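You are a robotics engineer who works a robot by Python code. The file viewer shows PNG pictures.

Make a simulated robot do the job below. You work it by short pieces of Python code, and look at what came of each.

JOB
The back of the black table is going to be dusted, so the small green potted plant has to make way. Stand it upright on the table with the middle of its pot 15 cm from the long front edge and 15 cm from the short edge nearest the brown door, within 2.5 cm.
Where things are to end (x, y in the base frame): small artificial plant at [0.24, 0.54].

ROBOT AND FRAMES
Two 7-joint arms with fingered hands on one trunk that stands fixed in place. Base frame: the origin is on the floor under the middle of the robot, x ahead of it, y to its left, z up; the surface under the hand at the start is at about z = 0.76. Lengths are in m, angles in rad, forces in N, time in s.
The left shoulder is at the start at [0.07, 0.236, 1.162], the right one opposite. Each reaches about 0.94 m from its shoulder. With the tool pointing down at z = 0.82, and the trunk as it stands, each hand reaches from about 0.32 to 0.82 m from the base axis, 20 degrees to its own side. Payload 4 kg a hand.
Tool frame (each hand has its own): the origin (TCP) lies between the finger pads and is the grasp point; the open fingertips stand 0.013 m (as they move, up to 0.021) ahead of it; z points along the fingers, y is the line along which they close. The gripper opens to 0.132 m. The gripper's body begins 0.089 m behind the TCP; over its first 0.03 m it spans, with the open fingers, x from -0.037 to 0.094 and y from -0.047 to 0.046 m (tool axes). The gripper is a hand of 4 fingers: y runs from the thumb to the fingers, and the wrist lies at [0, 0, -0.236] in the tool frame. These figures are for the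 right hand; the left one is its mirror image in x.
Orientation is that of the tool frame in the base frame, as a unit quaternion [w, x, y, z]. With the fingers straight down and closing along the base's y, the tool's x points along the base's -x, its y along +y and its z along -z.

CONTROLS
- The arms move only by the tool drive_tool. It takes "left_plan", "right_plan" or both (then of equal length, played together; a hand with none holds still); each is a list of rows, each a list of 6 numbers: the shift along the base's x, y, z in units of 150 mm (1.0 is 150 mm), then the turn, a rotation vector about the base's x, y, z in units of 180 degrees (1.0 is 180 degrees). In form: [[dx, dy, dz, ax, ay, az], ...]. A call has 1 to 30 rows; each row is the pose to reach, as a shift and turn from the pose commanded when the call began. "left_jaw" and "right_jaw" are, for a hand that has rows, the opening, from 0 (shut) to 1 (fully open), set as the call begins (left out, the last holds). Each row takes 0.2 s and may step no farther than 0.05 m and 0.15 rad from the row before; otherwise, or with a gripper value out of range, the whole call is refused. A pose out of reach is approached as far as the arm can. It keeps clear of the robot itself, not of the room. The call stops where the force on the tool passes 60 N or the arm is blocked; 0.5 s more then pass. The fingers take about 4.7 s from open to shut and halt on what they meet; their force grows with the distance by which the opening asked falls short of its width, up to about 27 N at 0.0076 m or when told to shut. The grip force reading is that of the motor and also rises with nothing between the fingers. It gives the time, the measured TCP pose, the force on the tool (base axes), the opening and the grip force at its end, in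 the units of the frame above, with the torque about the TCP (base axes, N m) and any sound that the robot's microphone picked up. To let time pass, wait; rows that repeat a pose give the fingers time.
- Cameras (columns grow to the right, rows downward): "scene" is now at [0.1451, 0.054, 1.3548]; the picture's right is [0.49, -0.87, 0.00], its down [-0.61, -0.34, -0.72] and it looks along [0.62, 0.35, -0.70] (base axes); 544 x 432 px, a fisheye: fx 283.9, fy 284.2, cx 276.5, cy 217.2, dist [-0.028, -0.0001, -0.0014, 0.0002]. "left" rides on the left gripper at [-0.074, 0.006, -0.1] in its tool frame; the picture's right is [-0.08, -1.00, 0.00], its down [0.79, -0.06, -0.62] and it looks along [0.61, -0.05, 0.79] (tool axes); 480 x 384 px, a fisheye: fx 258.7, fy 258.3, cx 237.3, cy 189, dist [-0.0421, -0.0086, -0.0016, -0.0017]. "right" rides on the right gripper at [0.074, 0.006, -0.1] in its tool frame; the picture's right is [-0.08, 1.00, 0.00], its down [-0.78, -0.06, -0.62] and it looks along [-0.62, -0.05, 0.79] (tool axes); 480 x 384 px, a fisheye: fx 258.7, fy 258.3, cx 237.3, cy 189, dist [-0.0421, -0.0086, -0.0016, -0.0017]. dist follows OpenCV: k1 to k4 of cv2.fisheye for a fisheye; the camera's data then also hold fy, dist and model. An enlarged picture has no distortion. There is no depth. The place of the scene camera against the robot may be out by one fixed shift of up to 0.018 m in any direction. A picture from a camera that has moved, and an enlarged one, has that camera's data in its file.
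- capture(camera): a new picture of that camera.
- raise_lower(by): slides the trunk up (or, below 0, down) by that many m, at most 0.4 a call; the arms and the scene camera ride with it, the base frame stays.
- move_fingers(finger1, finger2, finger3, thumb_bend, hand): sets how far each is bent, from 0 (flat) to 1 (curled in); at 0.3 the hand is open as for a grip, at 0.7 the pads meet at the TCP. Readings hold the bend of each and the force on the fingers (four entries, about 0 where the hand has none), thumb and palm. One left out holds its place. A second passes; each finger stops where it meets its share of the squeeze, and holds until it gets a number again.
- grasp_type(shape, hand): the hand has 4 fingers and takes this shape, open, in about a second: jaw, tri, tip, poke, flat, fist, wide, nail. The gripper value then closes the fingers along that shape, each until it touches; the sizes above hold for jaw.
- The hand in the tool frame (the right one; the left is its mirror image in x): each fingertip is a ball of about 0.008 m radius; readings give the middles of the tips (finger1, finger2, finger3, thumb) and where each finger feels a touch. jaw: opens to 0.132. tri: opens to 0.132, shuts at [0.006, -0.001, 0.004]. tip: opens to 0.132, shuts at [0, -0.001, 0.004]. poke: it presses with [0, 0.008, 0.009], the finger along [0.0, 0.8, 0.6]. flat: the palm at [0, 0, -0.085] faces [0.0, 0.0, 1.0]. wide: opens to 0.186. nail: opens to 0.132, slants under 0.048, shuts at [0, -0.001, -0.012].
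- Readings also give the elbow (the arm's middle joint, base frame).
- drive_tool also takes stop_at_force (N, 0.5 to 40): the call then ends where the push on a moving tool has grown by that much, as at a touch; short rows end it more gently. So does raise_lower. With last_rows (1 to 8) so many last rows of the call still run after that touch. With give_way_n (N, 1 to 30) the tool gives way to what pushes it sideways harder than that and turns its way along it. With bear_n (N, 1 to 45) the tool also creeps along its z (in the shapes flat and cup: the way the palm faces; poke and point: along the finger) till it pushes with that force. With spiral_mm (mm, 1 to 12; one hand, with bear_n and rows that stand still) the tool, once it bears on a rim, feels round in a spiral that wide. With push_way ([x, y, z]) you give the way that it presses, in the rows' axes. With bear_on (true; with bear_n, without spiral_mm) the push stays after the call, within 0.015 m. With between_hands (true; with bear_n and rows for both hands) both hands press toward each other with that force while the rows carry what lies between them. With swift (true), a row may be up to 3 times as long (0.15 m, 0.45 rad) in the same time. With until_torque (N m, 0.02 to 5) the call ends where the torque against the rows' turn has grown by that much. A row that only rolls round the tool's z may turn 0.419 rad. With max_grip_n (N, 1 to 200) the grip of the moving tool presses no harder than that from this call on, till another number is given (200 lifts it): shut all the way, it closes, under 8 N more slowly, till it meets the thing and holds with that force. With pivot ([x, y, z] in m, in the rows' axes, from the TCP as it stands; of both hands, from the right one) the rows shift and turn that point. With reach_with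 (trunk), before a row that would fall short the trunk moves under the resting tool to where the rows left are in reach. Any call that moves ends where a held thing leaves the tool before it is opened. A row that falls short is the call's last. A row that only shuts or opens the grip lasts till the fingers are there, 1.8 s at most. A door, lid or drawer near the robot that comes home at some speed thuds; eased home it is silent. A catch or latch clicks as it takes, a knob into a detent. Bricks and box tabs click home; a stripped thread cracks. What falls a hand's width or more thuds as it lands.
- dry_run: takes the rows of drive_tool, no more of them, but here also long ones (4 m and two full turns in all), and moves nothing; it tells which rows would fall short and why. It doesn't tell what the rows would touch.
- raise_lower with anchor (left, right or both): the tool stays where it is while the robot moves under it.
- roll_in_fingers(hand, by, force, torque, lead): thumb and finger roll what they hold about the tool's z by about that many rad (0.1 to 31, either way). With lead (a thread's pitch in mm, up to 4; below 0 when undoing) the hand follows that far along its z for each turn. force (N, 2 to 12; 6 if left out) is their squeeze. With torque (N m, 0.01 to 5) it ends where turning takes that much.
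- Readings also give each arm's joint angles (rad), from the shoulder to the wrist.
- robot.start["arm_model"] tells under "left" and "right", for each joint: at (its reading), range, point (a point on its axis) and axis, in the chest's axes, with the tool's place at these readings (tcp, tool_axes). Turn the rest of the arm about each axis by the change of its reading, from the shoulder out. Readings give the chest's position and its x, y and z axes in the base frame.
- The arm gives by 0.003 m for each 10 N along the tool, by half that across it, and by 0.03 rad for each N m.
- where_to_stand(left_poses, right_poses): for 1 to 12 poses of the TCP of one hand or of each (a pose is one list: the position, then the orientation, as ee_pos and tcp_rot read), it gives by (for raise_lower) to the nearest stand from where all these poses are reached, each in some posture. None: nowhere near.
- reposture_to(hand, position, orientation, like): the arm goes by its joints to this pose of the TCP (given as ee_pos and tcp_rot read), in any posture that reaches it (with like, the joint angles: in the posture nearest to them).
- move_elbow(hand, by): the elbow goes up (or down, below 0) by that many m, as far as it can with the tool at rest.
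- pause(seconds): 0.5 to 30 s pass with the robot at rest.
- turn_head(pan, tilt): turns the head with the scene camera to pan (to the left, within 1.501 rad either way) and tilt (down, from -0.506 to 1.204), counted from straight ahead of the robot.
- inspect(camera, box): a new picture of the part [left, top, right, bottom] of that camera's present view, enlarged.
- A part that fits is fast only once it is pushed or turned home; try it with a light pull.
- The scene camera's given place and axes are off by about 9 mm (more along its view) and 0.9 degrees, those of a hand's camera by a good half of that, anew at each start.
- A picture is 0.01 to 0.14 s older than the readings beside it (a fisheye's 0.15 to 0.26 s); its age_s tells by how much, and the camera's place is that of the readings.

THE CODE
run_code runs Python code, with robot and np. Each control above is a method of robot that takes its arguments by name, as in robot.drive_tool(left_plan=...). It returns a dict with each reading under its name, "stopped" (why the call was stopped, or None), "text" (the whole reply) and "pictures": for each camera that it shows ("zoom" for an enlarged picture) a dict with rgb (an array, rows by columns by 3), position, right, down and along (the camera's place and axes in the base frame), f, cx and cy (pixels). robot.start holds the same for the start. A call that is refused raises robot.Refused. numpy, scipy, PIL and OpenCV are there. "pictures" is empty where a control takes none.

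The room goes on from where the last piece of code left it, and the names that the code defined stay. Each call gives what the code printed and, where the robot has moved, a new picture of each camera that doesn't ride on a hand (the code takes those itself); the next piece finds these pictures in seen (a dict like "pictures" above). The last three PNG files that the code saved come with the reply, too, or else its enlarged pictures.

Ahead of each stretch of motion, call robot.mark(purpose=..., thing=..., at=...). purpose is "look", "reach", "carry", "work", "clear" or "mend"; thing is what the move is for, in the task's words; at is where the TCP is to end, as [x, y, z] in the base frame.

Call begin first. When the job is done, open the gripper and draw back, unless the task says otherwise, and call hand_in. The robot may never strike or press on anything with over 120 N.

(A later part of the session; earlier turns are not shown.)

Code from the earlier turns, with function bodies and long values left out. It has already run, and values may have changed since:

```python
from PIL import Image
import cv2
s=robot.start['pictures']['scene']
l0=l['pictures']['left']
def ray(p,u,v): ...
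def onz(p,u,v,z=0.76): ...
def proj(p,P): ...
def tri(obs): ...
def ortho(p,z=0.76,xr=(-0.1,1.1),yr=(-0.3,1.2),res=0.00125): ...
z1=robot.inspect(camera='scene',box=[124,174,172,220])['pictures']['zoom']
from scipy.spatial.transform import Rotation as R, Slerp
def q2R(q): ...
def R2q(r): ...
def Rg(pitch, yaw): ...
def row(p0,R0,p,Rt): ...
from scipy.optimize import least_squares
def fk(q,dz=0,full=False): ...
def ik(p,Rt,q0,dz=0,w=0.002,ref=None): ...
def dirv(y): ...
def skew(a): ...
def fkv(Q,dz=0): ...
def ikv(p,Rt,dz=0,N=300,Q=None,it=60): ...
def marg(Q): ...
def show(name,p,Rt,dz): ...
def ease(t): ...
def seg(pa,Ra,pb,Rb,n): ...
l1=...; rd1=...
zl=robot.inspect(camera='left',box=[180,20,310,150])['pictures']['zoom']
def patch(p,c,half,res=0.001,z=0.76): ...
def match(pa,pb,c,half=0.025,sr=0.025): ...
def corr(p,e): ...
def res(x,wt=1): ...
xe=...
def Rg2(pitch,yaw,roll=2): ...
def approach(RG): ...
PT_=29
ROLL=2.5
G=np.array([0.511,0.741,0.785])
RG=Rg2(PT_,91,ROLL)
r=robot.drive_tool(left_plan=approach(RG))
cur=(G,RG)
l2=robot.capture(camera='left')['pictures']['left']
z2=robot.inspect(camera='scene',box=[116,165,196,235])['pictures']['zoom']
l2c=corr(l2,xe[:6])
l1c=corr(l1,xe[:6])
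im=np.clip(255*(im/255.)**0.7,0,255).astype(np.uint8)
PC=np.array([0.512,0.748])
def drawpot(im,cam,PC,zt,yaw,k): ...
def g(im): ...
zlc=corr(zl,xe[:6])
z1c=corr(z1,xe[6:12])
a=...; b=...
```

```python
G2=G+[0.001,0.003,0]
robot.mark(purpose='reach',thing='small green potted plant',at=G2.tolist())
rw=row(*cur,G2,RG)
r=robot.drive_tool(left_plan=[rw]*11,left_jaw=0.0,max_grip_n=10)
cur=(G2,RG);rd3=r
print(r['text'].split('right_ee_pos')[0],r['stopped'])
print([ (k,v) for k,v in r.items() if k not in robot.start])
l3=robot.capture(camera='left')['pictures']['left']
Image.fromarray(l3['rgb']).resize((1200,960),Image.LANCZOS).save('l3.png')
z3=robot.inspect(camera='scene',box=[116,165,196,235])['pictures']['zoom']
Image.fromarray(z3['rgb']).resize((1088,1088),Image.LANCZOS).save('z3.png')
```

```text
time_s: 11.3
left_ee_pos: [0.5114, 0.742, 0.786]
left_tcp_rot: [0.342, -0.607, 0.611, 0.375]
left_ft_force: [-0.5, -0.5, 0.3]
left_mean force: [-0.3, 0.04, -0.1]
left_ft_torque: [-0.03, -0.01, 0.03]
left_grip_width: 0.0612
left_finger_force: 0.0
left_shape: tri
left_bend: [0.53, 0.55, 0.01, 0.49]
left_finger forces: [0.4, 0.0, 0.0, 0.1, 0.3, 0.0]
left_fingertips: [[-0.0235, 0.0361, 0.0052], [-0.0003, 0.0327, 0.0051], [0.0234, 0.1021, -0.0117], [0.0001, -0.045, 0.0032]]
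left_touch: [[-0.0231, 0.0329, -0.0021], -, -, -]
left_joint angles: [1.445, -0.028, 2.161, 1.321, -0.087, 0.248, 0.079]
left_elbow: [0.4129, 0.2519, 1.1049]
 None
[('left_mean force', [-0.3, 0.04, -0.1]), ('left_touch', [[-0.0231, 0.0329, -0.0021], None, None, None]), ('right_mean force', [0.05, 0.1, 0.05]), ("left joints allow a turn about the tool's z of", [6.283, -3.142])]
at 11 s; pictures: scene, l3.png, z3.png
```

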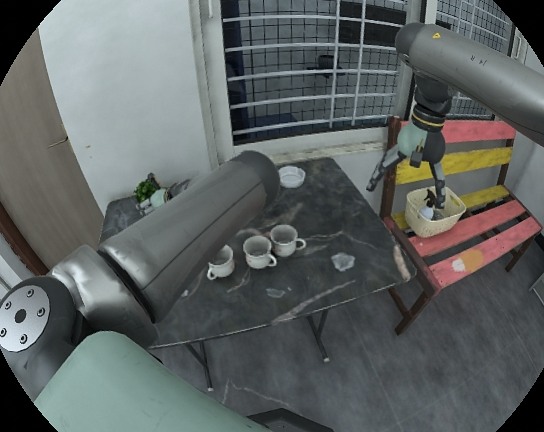

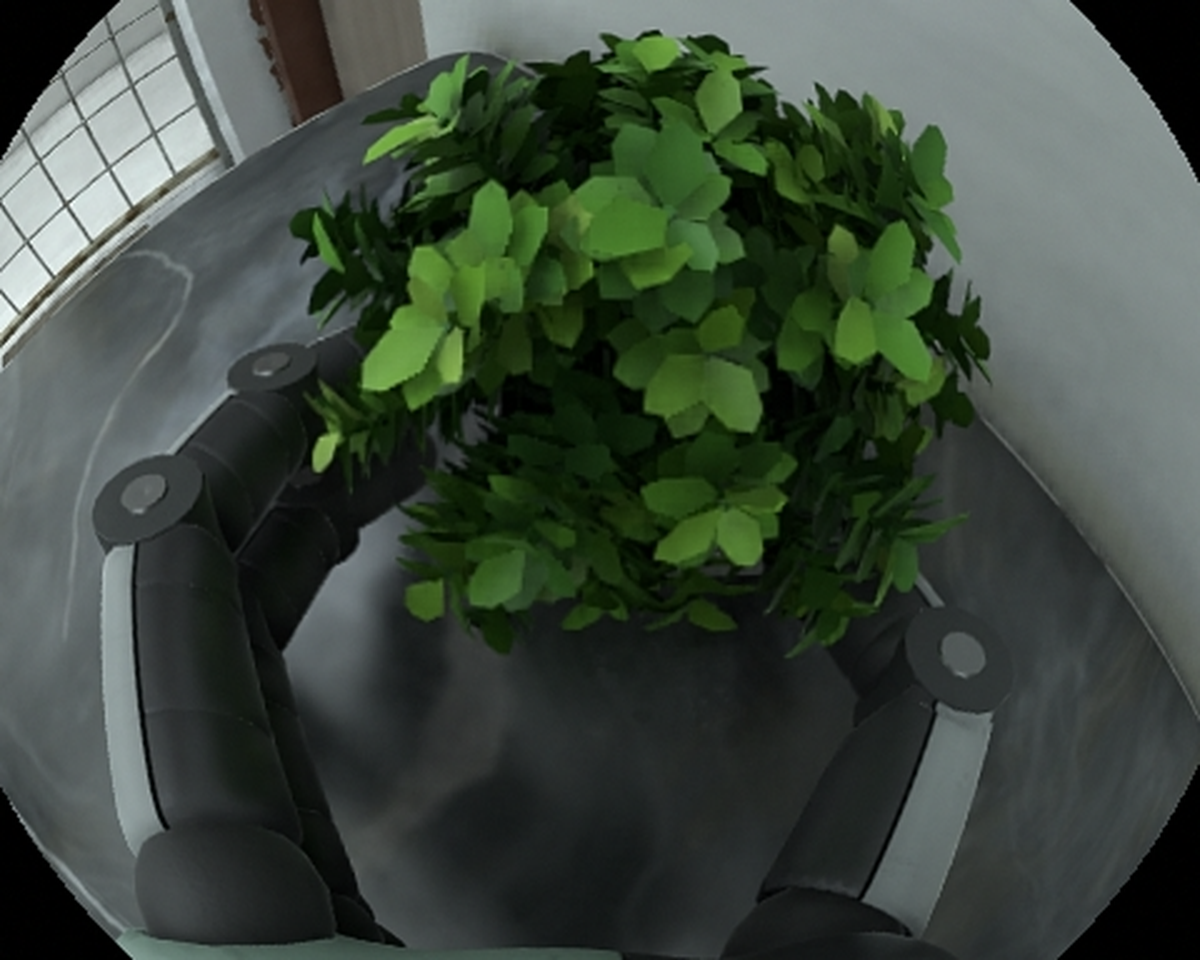

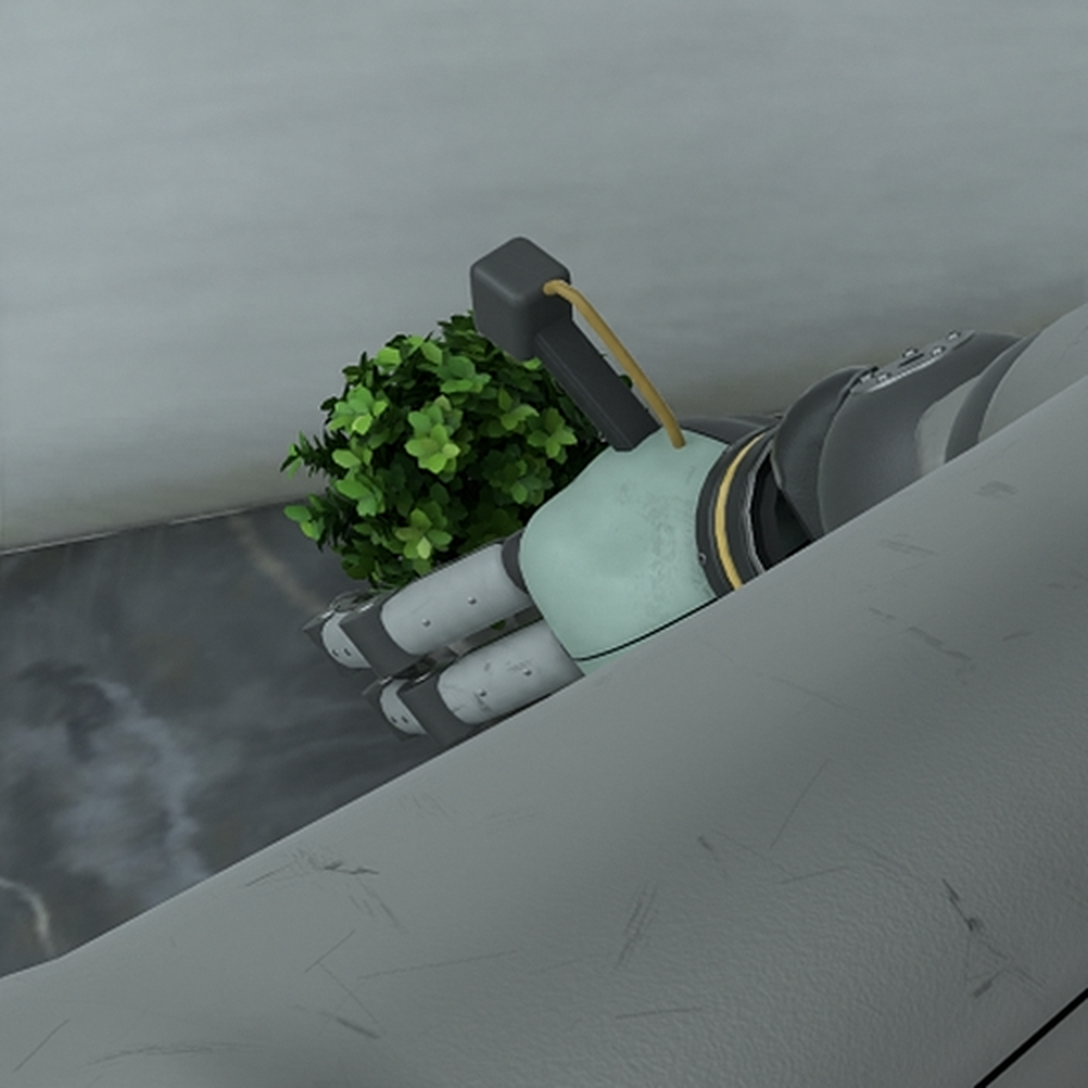

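```python
c=robot.capture(camera='left');print(c['text'],c.keys())
l4=c['pictures']['left']
Image.fromarray(l4['rgb']).resize((1200,960),Image.LANCZOS).save('l4.png')
z4=robot.inspect(camera='scene',box=[116,165,196,235])['pictures']['zoom']
Image.fromarray(z4['rgb']).resize((1088,1088),Image.LANCZOS).save('z4.png')
```

```text
taken dict_keys(['stopped', 'text', 'taken', 'pictures'])
at 11 s; pictures: l4.png, z4.png
```

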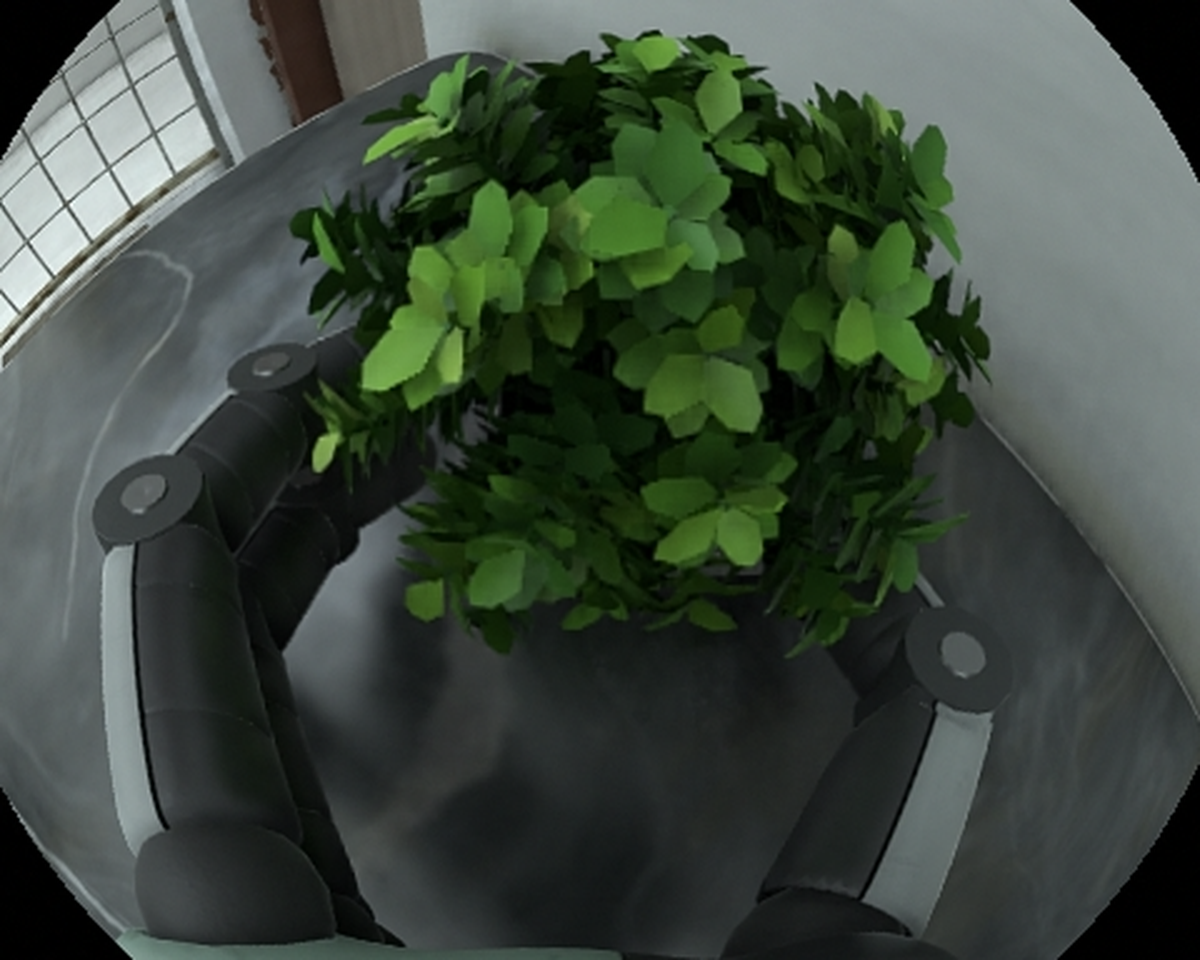

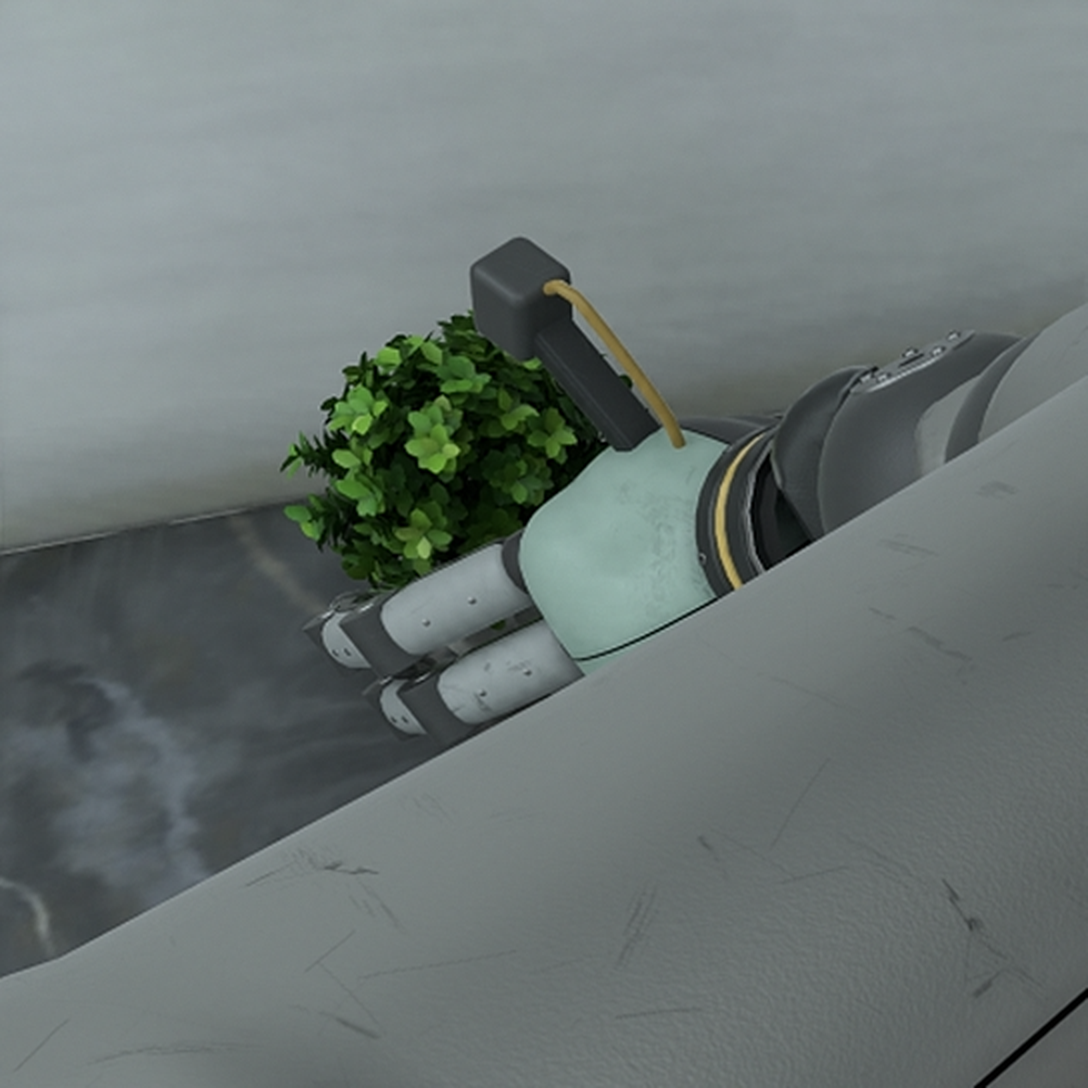

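```python
pairs=[((521,508),(622,448),(722,511)),((513,403),(610,308),(707,364)),((627,322),(762,245),(872,308)),((322,352),(370,278),(447,326)),((372,530),(437,490),(526,556)),
 ((300,740),(432,585),(500,636)),((250,710),(365,550),(425,598)),((258,387),(293,335),(363,389)),((165,520),(268,424),(319,471)),((252,203),(308,133),(365,161)),((340,108),(398,37),(468,55)),((502,125),(587,27),(656,52)),((548,178),(639,67),(719,100)),((455,253),(515,172),(624,229))]
LP=np.array([tri([(zlc,(a[0]-.5)/2,(a[1]-.5)/2),(l2c,(b[0]-.75)/2.5,(b[1]-.75)/2.5)])[0] for a,b,c in pairs])
print(LP)
B0=np.array([0.512,0.7495,0.763])
def fitpose(cam,uv,x0=np.zeros(6)):
    def f(x): return (proj(cam,R.from_rotvec(x[3:]).apply(LP-B0)+B0+x[:3])*2.5+.75-uv).ravel()
    o=least_squares(f,x0,loss='soft_l1',f_scale=3);return o.x,np.abs(o.fun).mean()
for cam,k in ((l2c,1),(corr(l4,xe[:6]),2)):
    x,e=fitpose(cam,np.array([p[k] for p in pairs]));print(x[:3],np.degrees(x[3:]),e)
```

```text
[[0.5168 0.7159 0.8486]
 [0.5148 0.7271 0.8539]
 [0.5254 0.7237 0.8671]
 [0.492  0.7298 0.8549]
 [0.5    0.7121 0.8459]
 [0.4919 0.7107 0.8117]
 [0.4832 0.714  0.8137]
 [0.4851 0.724  0.8536]
 [0.4725 0.7244 0.8335]
 [0.4813 0.7467 0.8611]
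 [0.4906 0.756  0.8676]
 [0.51   0.7809 0.8555]
 [0.5156 0.7327 0.8757]
 [0.5067 0.7294 0.8682]]
[-0.      0.     -0.0007] [-0.1486  0.0736  0.6717] 1.7404283737019388
[ 0.0159 -0.005  -0.0001] [-1.5115 -3.2037 -0.7581] 5.077163105502393
at 11 s; pictures: none, as the robot has not moved
```

```python
l4c=corr(l4,xe[:6]);uv=np.array([p[2] for p in pairs]);uv2=np.array([p[1] for p in pairs])
def mv(P,x): return R.from_rotvec(x[3:]).apply(P-B0)+B0+x[:3]
z2c=corr(z2,xe[6:12]);z4c=corr(z4,xe[6:12])
g2=cv2.cvtColor(z2['rgb'],cv2.COLOR_RGB2GRAY);g4=cv2.cvtColor(z4['rgb'],cv2.COLOR_RGB2GRAY)
idx=[0,1,3,7,8,9,10]
u2=proj(z2c,LP[idx]).astype(np.float32)
u4,st,_=cv2.calcOpticalFlowPyrLK(g2,g4,u2,(u2+[14,-9]).astype(np.float32),winSize=(17,17),maxLevel=0,flags=cv2.OPTFLOW_USE_INITIAL_FLOW)
print(np.c_[u2*2,u4-u2])
def f(x): return np.r_[((proj(l4c,mv(LP,x))-proj(l2c,LP))*2.5-(uv-uv2)).ravel()/2,((proj(z4c,mv(LP[idx],x))-u4)/0.5).ravel()]
o=least_squares(f,np.array([0.01,0,0,0,0,0.]),x_scale=[.001]*3+[.02]*3);print(o.x[:3],np.degrees(o.x[3:]),np.abs(o.fun).mean())
```

```text
[[522.6464 454.2927  14.2776  -9.1462]
 [481.2494 431.2862  14.3008  -8.9329]
 [405.4429 471.8612  15.1572  -9.1704]
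 [401.3043 496.2758  15.1795  -9.2047]
 [391.0921 580.7905  15.3379  -9.8397]
 [320.627  457.6158  14.4546  -8.4822]
 [315.6589 409.4664  14.001   -8.0517]]
[ 0.0154 -0.0044  0.0004] [-1.2514 -3.2388 -1.6287] 3.1509828576553978
at 11 s; pictures: none, as the robot has not moved
```

```python
robot.mark(purpose='reach',thing='small green potted plant',at=G2.tolist())
r=robot.move_fingers(finger1=0.53,finger2=0.7,thumb_bend=0.51,hand='left')
rd5=r
print(r['text'].split('right_ee_pos')[0],r['stopped'])
l5=robot.capture(camera='left')['pictures']['left']
Image.fromarray(g(l5['rgb'])).resize((1200,960),Image.LANCZOS).save('l5.png')
z5=robot.inspect(camera='scene',box=[116,165,196,235])['pictures']['zoom']
Image.fromarray(z5['rgb']).resize((1088,1088),Image.LANCZOS).save('z5.png')
```

```text
time_s: 12.5
left_ee_pos: [0.5112, 0.7421, 0.786]
left_tcp_rot: [0.342, -0.607, 0.611, 0.375]
left_ft_force: [0.2, 0.2, 0.0]
left_mean force: [-0.21, 0.18, 0.0]
left_ft_torque: [0.01, 0.02, 0.0]
left_grip_width: 0.0624
left_finger_force: 3.0
left_shape: fingers
left_bend: [0.54, 0.58, 0.01, 0.53]
left_finger forces: [1.3, 1.4, 0.0, 0.1, 2.9, 0.0]
left_fingertips: [[-0.0226, 0.0346, 0.0052], [0.0005, 0.0271, 0.0097], [0.0234, 0.1021, -0.0117], [0.0, -0.039, 0.0042]]
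left_touch: [[-0.0234, 0.0361, -0.0064], [-0.0017, 0.0204, 0.0077], -, [-0.0007, -0.0309, 0.0018]]
left_joint angles: [1.445, -0.028, 2.161, 1.321, -0.087, 0.248, 0.079]
left_elbow: [0.4129, 0.2519, 1.1049]
 None
at 12 s; pictures: scene, l5.png, z5.png
```

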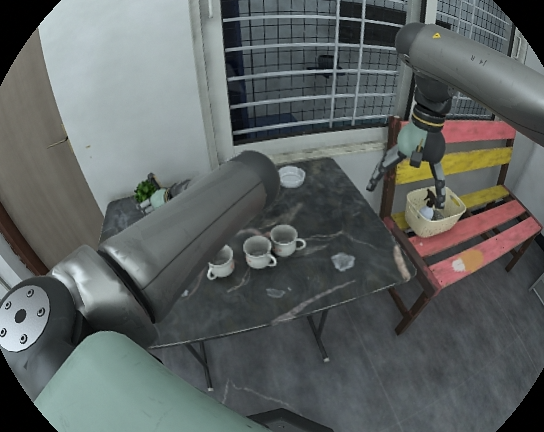

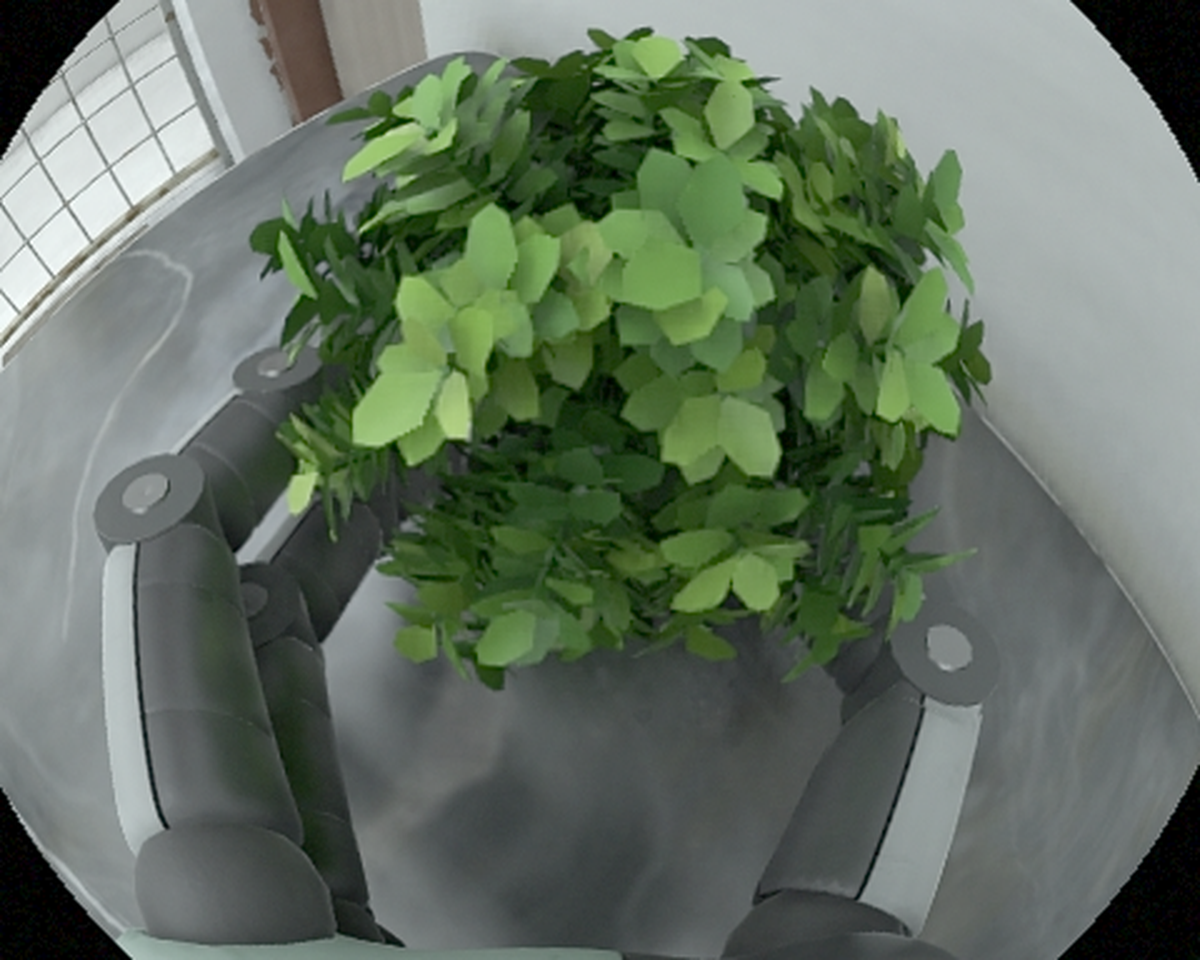

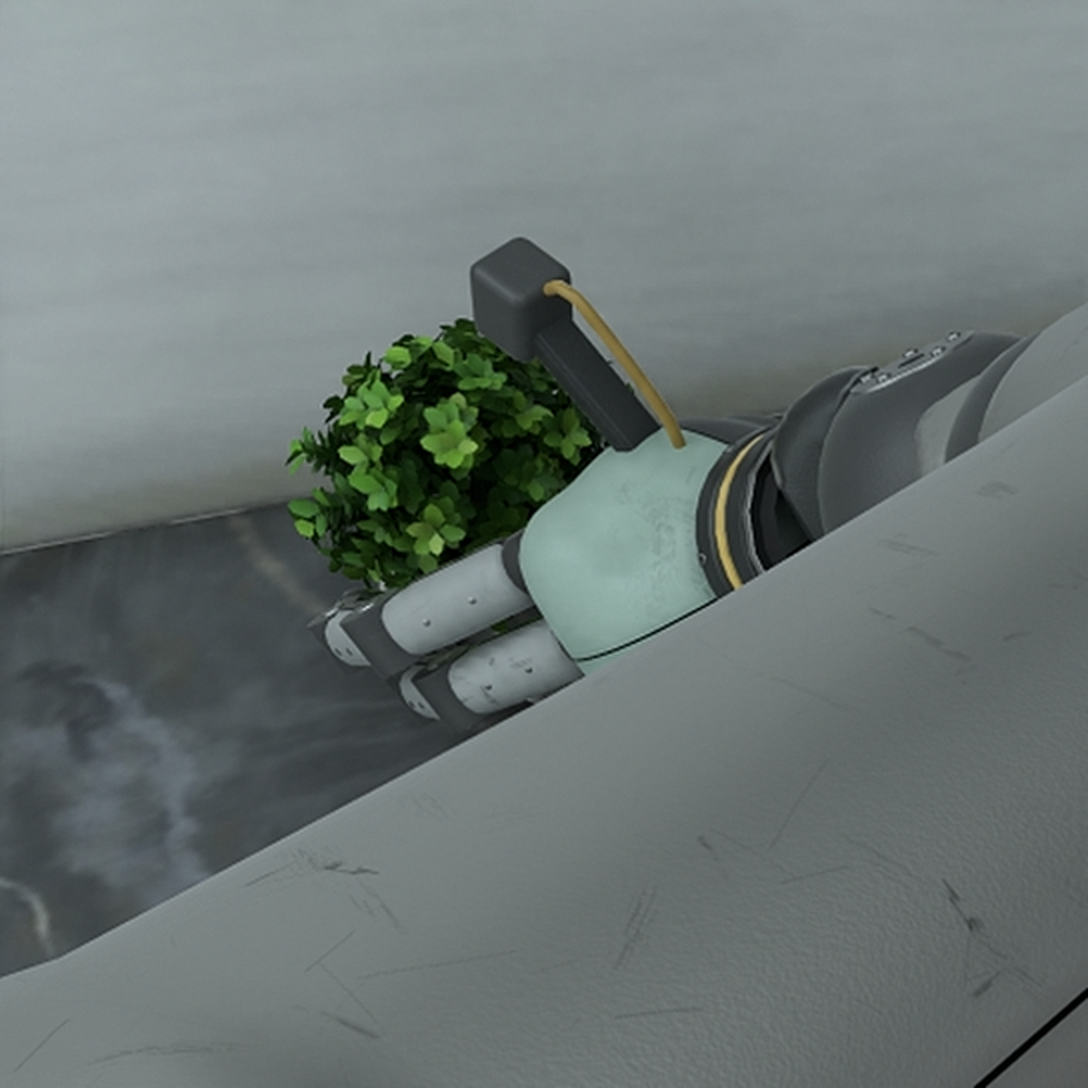

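```python
uv5=np.array([(733,557),(722,402),(903,355),(447,368),(535,612),(487,672),(416,642),(355,443),(291,513),(343,181),(462,56),(657,57),(729,114),(661,273)])
uvl=np.array([p[0] for p in pairs])
l5c=corr(l5,xe[:6]);z5c=corr(z5,xe[6:12])
g5=cv2.cvtColor(z5['rgb'],cv2.COLOR_RGB2GRAY)
u5,st,_=cv2.calcOpticalFlowPyrLK(g4,g5,u4,(u4+[7,-2]).astype(np.float32),winSize=(13,13),maxLevel=0,flags=cv2.OPTFLOW_USE_INITIAL_FLOW)
print(u5-u4)
i1=[0,1,2,3,4,5];uz1=np.array([(625,462),(570,430),(592,352),(463,470),(585,522),(612,670)])
N=len(LP)
def f(v):
    P=v[:3*N].reshape(-1,3);x4=v[3*N:3*N+6];x5=v[3*N+6:]
    return np.concatenate([a.ravel() for a in [(proj(zlc,P)*2+.5-uvl)/2,(proj(l2c,P)*2.5+.75-uv2)/2,(proj(l4c,mv(P,x4))*2.5+.75-uv)/2,(proj(l5c,mv(P,x5))*2.5+.75-uv5)/2,
      (proj(z1c,P[i1])*2+.5-uz1)/6,(proj(z4c,mv(P[idx],x4))-proj(z2c,P[idx])-(u4-u2))/.5,(proj(z5c,mv(P[idx],x5))-proj(z2c,P[idx])-(u5-u2))/.7]])
o=least_squares(f,np.r_[LP.ravel(),0.01,np.zeros(5),0.005,np.zeros(5)],x_scale='jac',loss='soft_l1')
LP=o.x[:3*N].reshape(-1,3);x4=o.x[3*N:3*N+6];x5=o.x[3*N+6:]
print(np.abs(o.fun).mean())
for x in (x4,x5): print(x[:3],np.degrees(x[3:]))
R5=q2R(rd5['left_tcp_rot']);p5=np.array(rd5['left_ee_pos'])
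for t in rd5['left_touch']:
    if t is not None: print('touch in plant frame',R.from_rotvec(x5[3:]).inv().apply(R5.apply(t)+p5-B0-x5[:3]))
print('bottom corners',mv(np.array([B0+[a*.0175,b*.0175,0] for a in (1,-1) for b in (1,-1)]),x5))
```

```text
[[ 7.8137  0.6914]
 [ 7.9206 -0.0283]
 [ 8.6903 -1.9843]
 [ 8.6799 -2.2581]
 [ 5.4767 -1.9409]
 [ 5.4537 -3.1931]
 [ 1.6078 -0.217 ]]
1.6668063339004646
[ 0.0129 -0.0043 -0.0004] [-1.3713 -1.5835 -0.9255]
[ 0.0077 -0.0086  0.001 ] [-1.1186  1.5202  1.9016]
touch in plant frame [-0.0447  0.0068  0.046 ]
touch in plant frame [-0.0294  0.0089  0.02  ]
touch in plant frame [0.0219 0.0025 0.021 ]
bottom corners [[0.5366 0.759  0.7632]
 [0.5378 0.724  0.7639]
 [0.5016 0.7578 0.7642]
 [0.5028 0.7229 0.7648]]
at 12 s; pictures: none, as the robot has not moved
```

```python
print(o.status,o.nfev,o.cost)
o2=least_squares(f,o.x,method='lm')
print(o2.status,o2.nfev,o2.cost,np.abs(o2.fun).mean())
for x in (o2.x[3*N:3*N+6],o2.x[3*N+6:]): print(x[:3],np.degrees(x[3:]))
print(np.hstack([o2.fun[k*2*N:(k+1)*2*N].reshape(-1,2)*2 for k in range(4)]).round(1))
print(o2.fun[8*N:].reshape(-1,2).round(1))
print(l2['position'],l4['position'],l5['position'],l2['along'],l4['along'],l5['along'])
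```

```text
2 35 174.64041722983126
2 8 489.32955292659 1.9201148814850888
[ 0.012  -0.0027 -0.0007] [-0.8835 -1.2169 -0.0919]
[ 0.0058 -0.007   0.0006] [-0.5815  2.4172  3.1743]
[[ 2.8 -0.4 -0.9  5.9 -4.6 -3.7  3.3 -1.9]
 [ 6.5 -1.  -1.3  3.  -2.8 -3.  -0.6  1. ]
 [-0.3  1.8 -1.7  1.9 -1.2 -2.   3.4 -1.4]
 [12.3  5.5 -4.4  1.6 -1.3 -3.2 -4.3 -2.8]
 [ 9.8  1.9 -4.1  6.3 -3.1 -4.3 -0.4 -2.6]
 [15.   2.8 -2.2  5.6 -8.5 -4.5 -4.9 -2.6]
 [ 0.3 -1.8  3.   7.   1.  -0.2 -4.  -4.6]
 [11.4  6.4 -5.2  4.9 -1.6 -2.8 -3.1 -5.6]
 [ 7.1  5.7 -7.6  1.9 -3.3 -4.1  2.4 -2.6]
 [ 3.7  8.3 -3.8 -0.7 -0.6 -2.8 -0.8 -4.7]
 [ 3.7  6.1  5.2 -6.2 -0.5 -3.4 -7.5  1.6]
 [ 5.7  5.9 -3.1 -5.2 -0.5 -3.1 -1.8  1. ]
 [ 4.2  4.9 -3.8 -4.1 -0.5 -2.4  0.6  1.3]
 [14.2  6.  -8.2  2.6 -0.5 -4.  -0.3 -1.8]]
[[ 0.4 -0.2]
 [ 0.5 -0.2]
 [ 1.3  0.8]
 [ 2.4  1.6]
 [-0.4 -0.4]
 [ 0.9  0.1]
 [ 3.3 -0.4]
 [ 3.4  0.1]
 [ 3.2  1.4]
 [ 3.6  1.3]
 [ 5.6  2.3]
 [ 5.7  1.6]
 [ 5.9  1.3]
 [ 1.4 -1.3]
 [ 0.8  0.1]
 [ 0.7  1.8]
 [ 1.9  1.3]
 [ 5.3  2.5]
 [ 5.9  3.3]
 [10.4 -0.1]]
[0.5102 0.6874 0.897 ] [0.5119 0.6903 0.8972] [0.5118 0.6903 0.8972] [-0.0003  0.3895 -0.921 ] [ 0.0011  0.3902 -0.9207] [ 0.0008  0.3901 -0.9208]
at 12 s; pictures: none, as the robot has not moved
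```

```python
def sh(p,d):
    q=dict(p);q['position']=p['position']+d;return q
def f(v):
    P=v[:3*N].reshape(-1,3);x4=v[3*N:3*N+6];x5=v[3*N+6:3*N+12];d=v[3*N+12:].reshape(-1,3)
    return np.concatenate([a.ravel() for a in [(proj(zlc,P)*2+.5-uvl)/2,(proj(sh(l2c,d[0]),P)*2.5+.75-uv2)/2,(proj(sh(l4c,d[1]),mv(P,x4))*2.5+.75-uv)/2,(proj(sh(l5c,d[2]),mv(P,x5))*2.5+.75-uv5)/2,
      (proj(z1c,P[i1])*2+.5-uz1)/6,(proj(z4c,mv(P[idx],x4))-proj(z2c,P[idx])-(u4-u2))/.5,(proj(z5c,mv(P[idx],x5))-proj(z2c,P[idx])-(u5-u2))/.7,d/0.0015]])
o=least_squares(f,np.r_[LP.ravel(),x4,x5,np.zeros(9)],x_scale='jac',loss='soft_l1')
LP=o.x[:3*N].reshape(-1,3);x4=o.x[3*N:3*N+6];x5=o.x[3*N+6:3*N+12]
print(np.abs(o.fun).mean(),o.x[-9:])
for x in (x4,x5): print(x[:3],np.degrees(x[3:]))
print(np.hstack([o.fun[k*2*N:(k+1)*2*N].reshape(-1,2)*2 for k in range(4)]).round(1))
print(o.fun[8*N:-9].reshape(-1,2).round(1).T)
for t in rd5['left_touch']:
    if t is not None: print('touch in plant frame',R.from_rotvec(x5[3:]).inv().apply(R5.apply(t)+p5-B0-x5[:3]))
Image.fromarray(np.hstack([g(z['rgb'][140:330,115:320]) for z in (z2,z4,z5)])).resize((1845,570),Image.LANCZOS).save('cmp.png')
```

```text
0.7677821118405141 [-0.0009 -0.0013  0.0019 -0.0017  0.0013  0.0013 -0.0017  0.0011  0.0013]
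[ 0.0104 -0.0004 -0.0005] [-0.2169 -0.5278  0.3518]
[ 0.0032 -0.0041  0.0013] [0.6786 3.7074 3.6724]
[[-3.2  0.4  0.8  0.1 -1.6 -0.6  4.7  0.2]
 [ 0.3 -0.6  1.1 -0.3 -0.8 -0.7 -0.3  1.7]
 [ 0.1  1.5 -1.4 -1.3  0.3  0.4  1.1 -0.5]
 [ 1.  -0.4  0.3 -1.1  0.6  0.4 -1.9  0.5]
 [-0.7  0.7 -0.8 -0.5 -0.2 -0.6  2.2  0.7]
 [10.8 -0.1  2.   3.3 -5.4 -0.8 -3.2 -0.7]
 [-4.8 -2.2  8.9  4.   4.4  2.3 -2.7 -4.4]
 [ 0.2 -0.6  0.4  0.3  0.4  1.2 -0.7 -0.9]
 [ 0.2  0.9 -1.4 -0.9 -1.3 -0.3  2.9  0.2]
 [-0.7 -0.5 -0.5  1.6 -0.1  1.2  1.3 -2.1]
 [ 0.4 -0.8  2.7 -1.6 -0.4  0.2 -1.3  3. ]
 [-0.3  0.1 -0.1  0.   0.9 -0.6 -0.4  0.3]
 [ 0.5 -0.1 -0.5 -0.1  0.5 -0.1 -0.5  0.4]
 [ 2.3  1.  -4.3  1.   1.  -1.2 -0.1 -0.3]]
[[-0.1 -0.4  0.5  1.2 -1.2  0.7 -0.6 -0.6 -0.7 -0.2  0.4  1.3  1.5 -1.1
  -1.9 -1.5 -0.2  1.5  4.1  9.3]
 [ 0.3  0.5  1.1  2.   0.2 -0.3 -0.4 -0.3  0.4  0.2  1.1 -0.2 -0.6 -0.9
   0.1  0.5 -0.1  0.9  0.7 -3.2]]
touch in plant frame [-0.0419  0.0049  0.0442]
touch in plant frame [-0.0256  0.0057  0.0187]
touch in plant frame [ 0.0254 -0.0022  0.0218]
at 12 s; pictures: cmp.png
```

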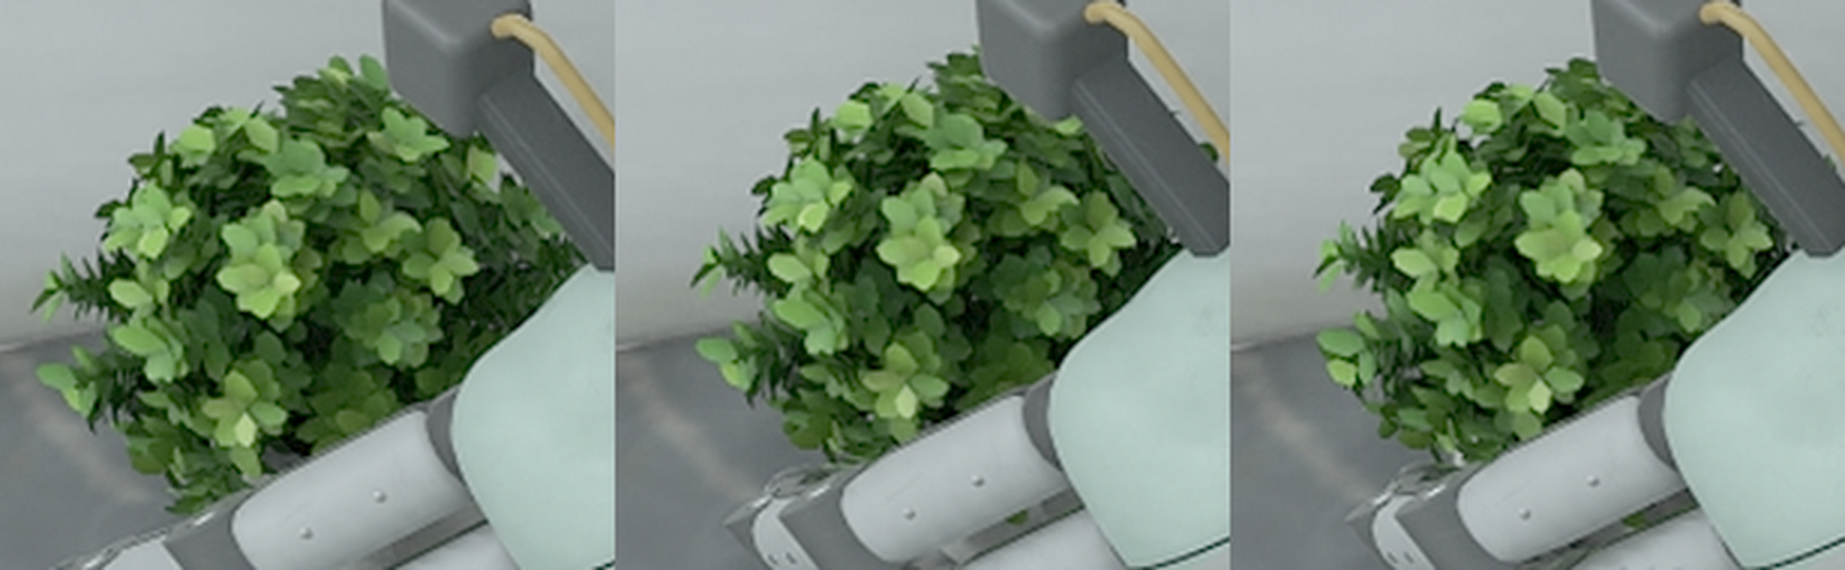

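```python
l0c=corr(l0,xe[:6]);ZT=0.763
def line(P):
    P=np.array(P)[:,:2];c=P.mean(0);d=np.linalg.svd(P-c)[2][0];nn=np.array([-d[1],d[0]])
    if nn@(np.array([0.5,0.45])-c)<0: nn=-nn
    return nn,nn@c
e1=line([onz(l0c,(u-.75)/2.5,(v-.75)/2.5,ZT) for u,v in [(380,58),(520,192),(645,322)]])
e2=line([onz(l0c,(u-.75)/2.5,(v-.75)/2.5,ZT) for u,v in [(735,333),(880,237),(1070,110)]])
goal=np.linalg.solve(np.array([e1[0],e2[0]]),[e1[1]+.15,e2[1]+.15]);print(e1,e2,goal)
from scipy.interpolate import PchipInterpolator as PI
L=G2+[-0.008,-0.006,0.032]
def carry(y2,T,n=22,via=(0.27,0.645),vy=55):
    ss=[0,0.3,0.6,1]
    K=np.array([[L[0],L[1],L[2],91,ROLL],[0.375,0.70,0.822,77,ROLL],[via[0],via[1],0.82,vy,2],[T[0],T[1],T[2],y2,1.5]])
    sp=PI(ss,K)
    return [(k[:3],Rg2(PT_,k[3],k[4])) for k in sp(ease(np.arange(1,n+1)/n))]
lift=[row(*cur,p,r_) for p,r_ in seg(*cur,L,RG,5)]
ok={}
for y2 in (-5,3,10):
    T=np.array([0.237,0.544,0.797])
    rows=lift+[row(*cur,p,r_) for p,r_ in carry(y2,T)]+[row(*cur,T-[0,0,0.016],Rg2(PT_,y2,1.5)),row(*cur,T-0.06*dirv(y2)+[0,0,0.02],Rg2(PT_,y2,1.5)),row(*cur,T-0.11*dirv(y2)+[0,0,0.09],Rg2(PT_,y2,1.5))]
    t=robot.dry_run(left_plan=rows)['text'].split('\n')[0];print(y2,t);ok[y2]=t.startswith('every')
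robot.mark(purpose='carry',thing='small green potted plant',at=[0.237,0.544,0.785])
r=robot.drive_tool(left_plan=lift);cur=(L,RG);rd6=r
print(r['text'].split('right_ee_pos')[0],r['stopped'])
l6=robot.capture(camera='left')['pictures']['left']
Image.fromarray(g(l6['rgb'])).resize((1200,960),Image.LANCZOS).save('l6.png')
```

```text
(array([ 0.7084, -0.7058]), np.float64(-0.3555138459780947)) (array([0.7087, 0.7055]), np.float64(0.39945029768849805)) [0.2428 0.5349]
-5 every row is in reach
3 every row is in reach
10 every row is in reach
time_s: 13.8
left_ee_pos: [0.5041, 0.7349, 0.8182]
left_tcp_rot: [0.342, -0.606, 0.612, 0.375]
left_ft_force: [0.4, -0.1, 0.0]
left_ft_torque: [-0.02, 0.01, -0.01]
left_grip_width: 0.0624
left_finger_force: 2.4
left_shape: fingers
left_bend: [0.54, 0.58, 0.01, 0.53]
left_finger forces: [1.2, 1.4, 0.0, 0.1, 2.9, 0.1]
left_fingertips: [[-0.0226, 0.0346, 0.0052], [0.0005, 0.0271, 0.0097], [0.0234, 0.1021, -0.0117], [0.0, -0.039, 0.0042]]
left_touch: [[-0.0243, 0.0361, -0.0069], [-0.0021, 0.0209, 0.0074], -, [-0.0004, -0.0303, 0.0017]]
left_joint angles: [1.524, -0.07, 2.154, 1.436, -0.077, 0.208, 0.038]
left_elbow: [0.4182, 0.2356, 1.13]
 None
at 14 s; pictures: scene, l6.png
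```

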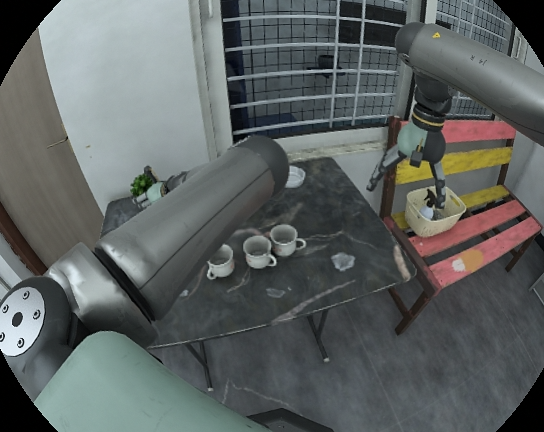

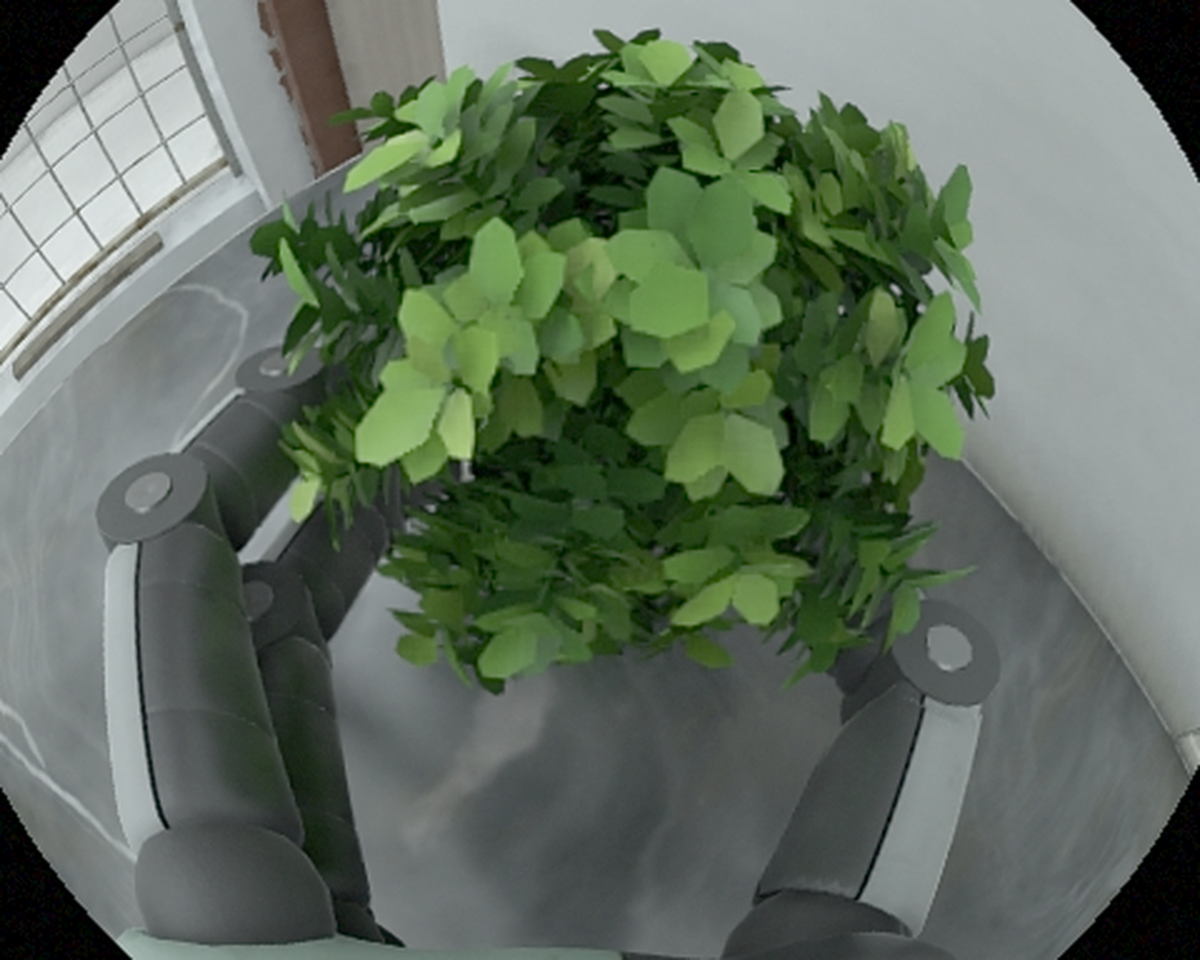

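```python
Y2=3
T=np.array([0.236,0.542,0.798])
pth=carry(Y2,T,n=22)
rows=[row(*cur,p,r_) for p,r_ in pth]
A=np.array([[0]*6]+rows);print('max step',np.linalg.norm(np.diff(A[:,:3],axis=0),axis=1).max()*.15,np.linalg.norm(np.diff(A[:,3:],axis=0),axis=1).max()*np.pi)
t=robot.dry_run(left_plan=rows+[row(*cur,T-[0,0,0.016],Rg2(PT_+5,Y2,1.5)),row(*cur,T-0.11*dirv(Y2)+[0,0,0.09],Rg2(PT_+5,Y2,1.5))])['text'].split('\n')[0];print(t)
if t.startswith('every'):
    robot.mark(purpose='carry',thing='small green potted plant',at=[0.236,0.542,0.785])
    r=robot.drive_tool(left_plan=rows);cur=pth[-1];rd7=r
    print(r['text'],r['stopped'])
    l7=robot.capture(camera='left')['pictures']['left']
    Image.fromarray(g(l7['rgb'])).resize((1200,960),Image.LANCZOS).save('l7.png')
    u=proj(s,[0.24,0.54,0.81])
    z7=robot.inspect(camera='scene',box=[int(u[0]-45),int(u[1]-45),int(u[0]+45),int(u[1]+45)])['pictures']['zoom']
    Image.fromarray(z7['rgb']).resize((1088,1088),Image.LANCZOS).save('z7.png')
```

```text
max step 0.030250956569116735 0.12804014604728942
every row is in reach
time_s: 19.2
left_ee_pos: [0.2354, 0.541, 0.7997]
left_tcp_rot: [0.509, -0.016, 0.86, 0.025]
left_ft_force: [1.0, 0.5, -0.1]
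left_ft_torque: [-0.02, -0.03, -0.02]
left_grip_width: 0.0621
left_finger_force: 2.7
left_shape: fingers
left_bend: [0.54, 0.58, 0.01, 0.53]
left_finger forces: [1.2, 1.4, 0.1, 0.0, 2.9, 0.0]
left_fingertips: [[-0.0226, 0.0346, 0.0052], [0.0005, 0.0271, 0.0097], [0.0234, 0.1021, -0.0117], [0.0, -0.039, 0.0042]]
left_touch: [[-0.0242, 0.0358, -0.0066], [-0.0018, 0.0201, 0.0076], -, [-0.0009, -0.0303, 0.0022]]
left_joint angles: [-0.616, -0.01, 1.47, 2.107, -1.375, 0.017, 2.096]
left_elbow: [-0.1272, 0.2641, 0.8755]
right_ee_pos: [0.6249, 0.0171, 1.0277]
right_tcp_rot: [-0.001, -0.001, 1.0, 0.0]
right_ft_force: [-0.3, -0.1, 0.1]
right_ft_torque: [-0.04, 0.0, 0.01]
right_grip_width: 0.1316
right_finger_force: 0.0
right_shape: jaw
right_bend: [0.3, 0.3, 0.3, 0.3]
right_finger forces: [0.1, 0.1, 0.0, 0.0, 0.0, 0.0]
right_fingertips: [[0.0228, 0.0734, 0.005], [0.0001, 0.0737, 0.0058], [-0.0235, 0.0741, 0.0052], [-0.0001, -0.075, 0.0042]]
right_joint angles: [2.094, -0.209, -2.168, 0.801, -1.464, 0.846, 0.894]
right_elbow: [0.3709, -0.1368, 1.3155]
left joints allow a turn about the tool's z of: [5.236, -0.873]
trunk travel left (down, up): [-0.641, 0.299]
chest position: [0.0027, 0.003, 1.1605]
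chest axes: [[1.0, 0.0, -0.0019], [0.0, 1.0, -0.0017], [0.0019, 0.0017, 1.0]]
head pan, tilt: [0.513, 0.768] None
at 19 s; pictures: scene, l7.png, z7.png
```

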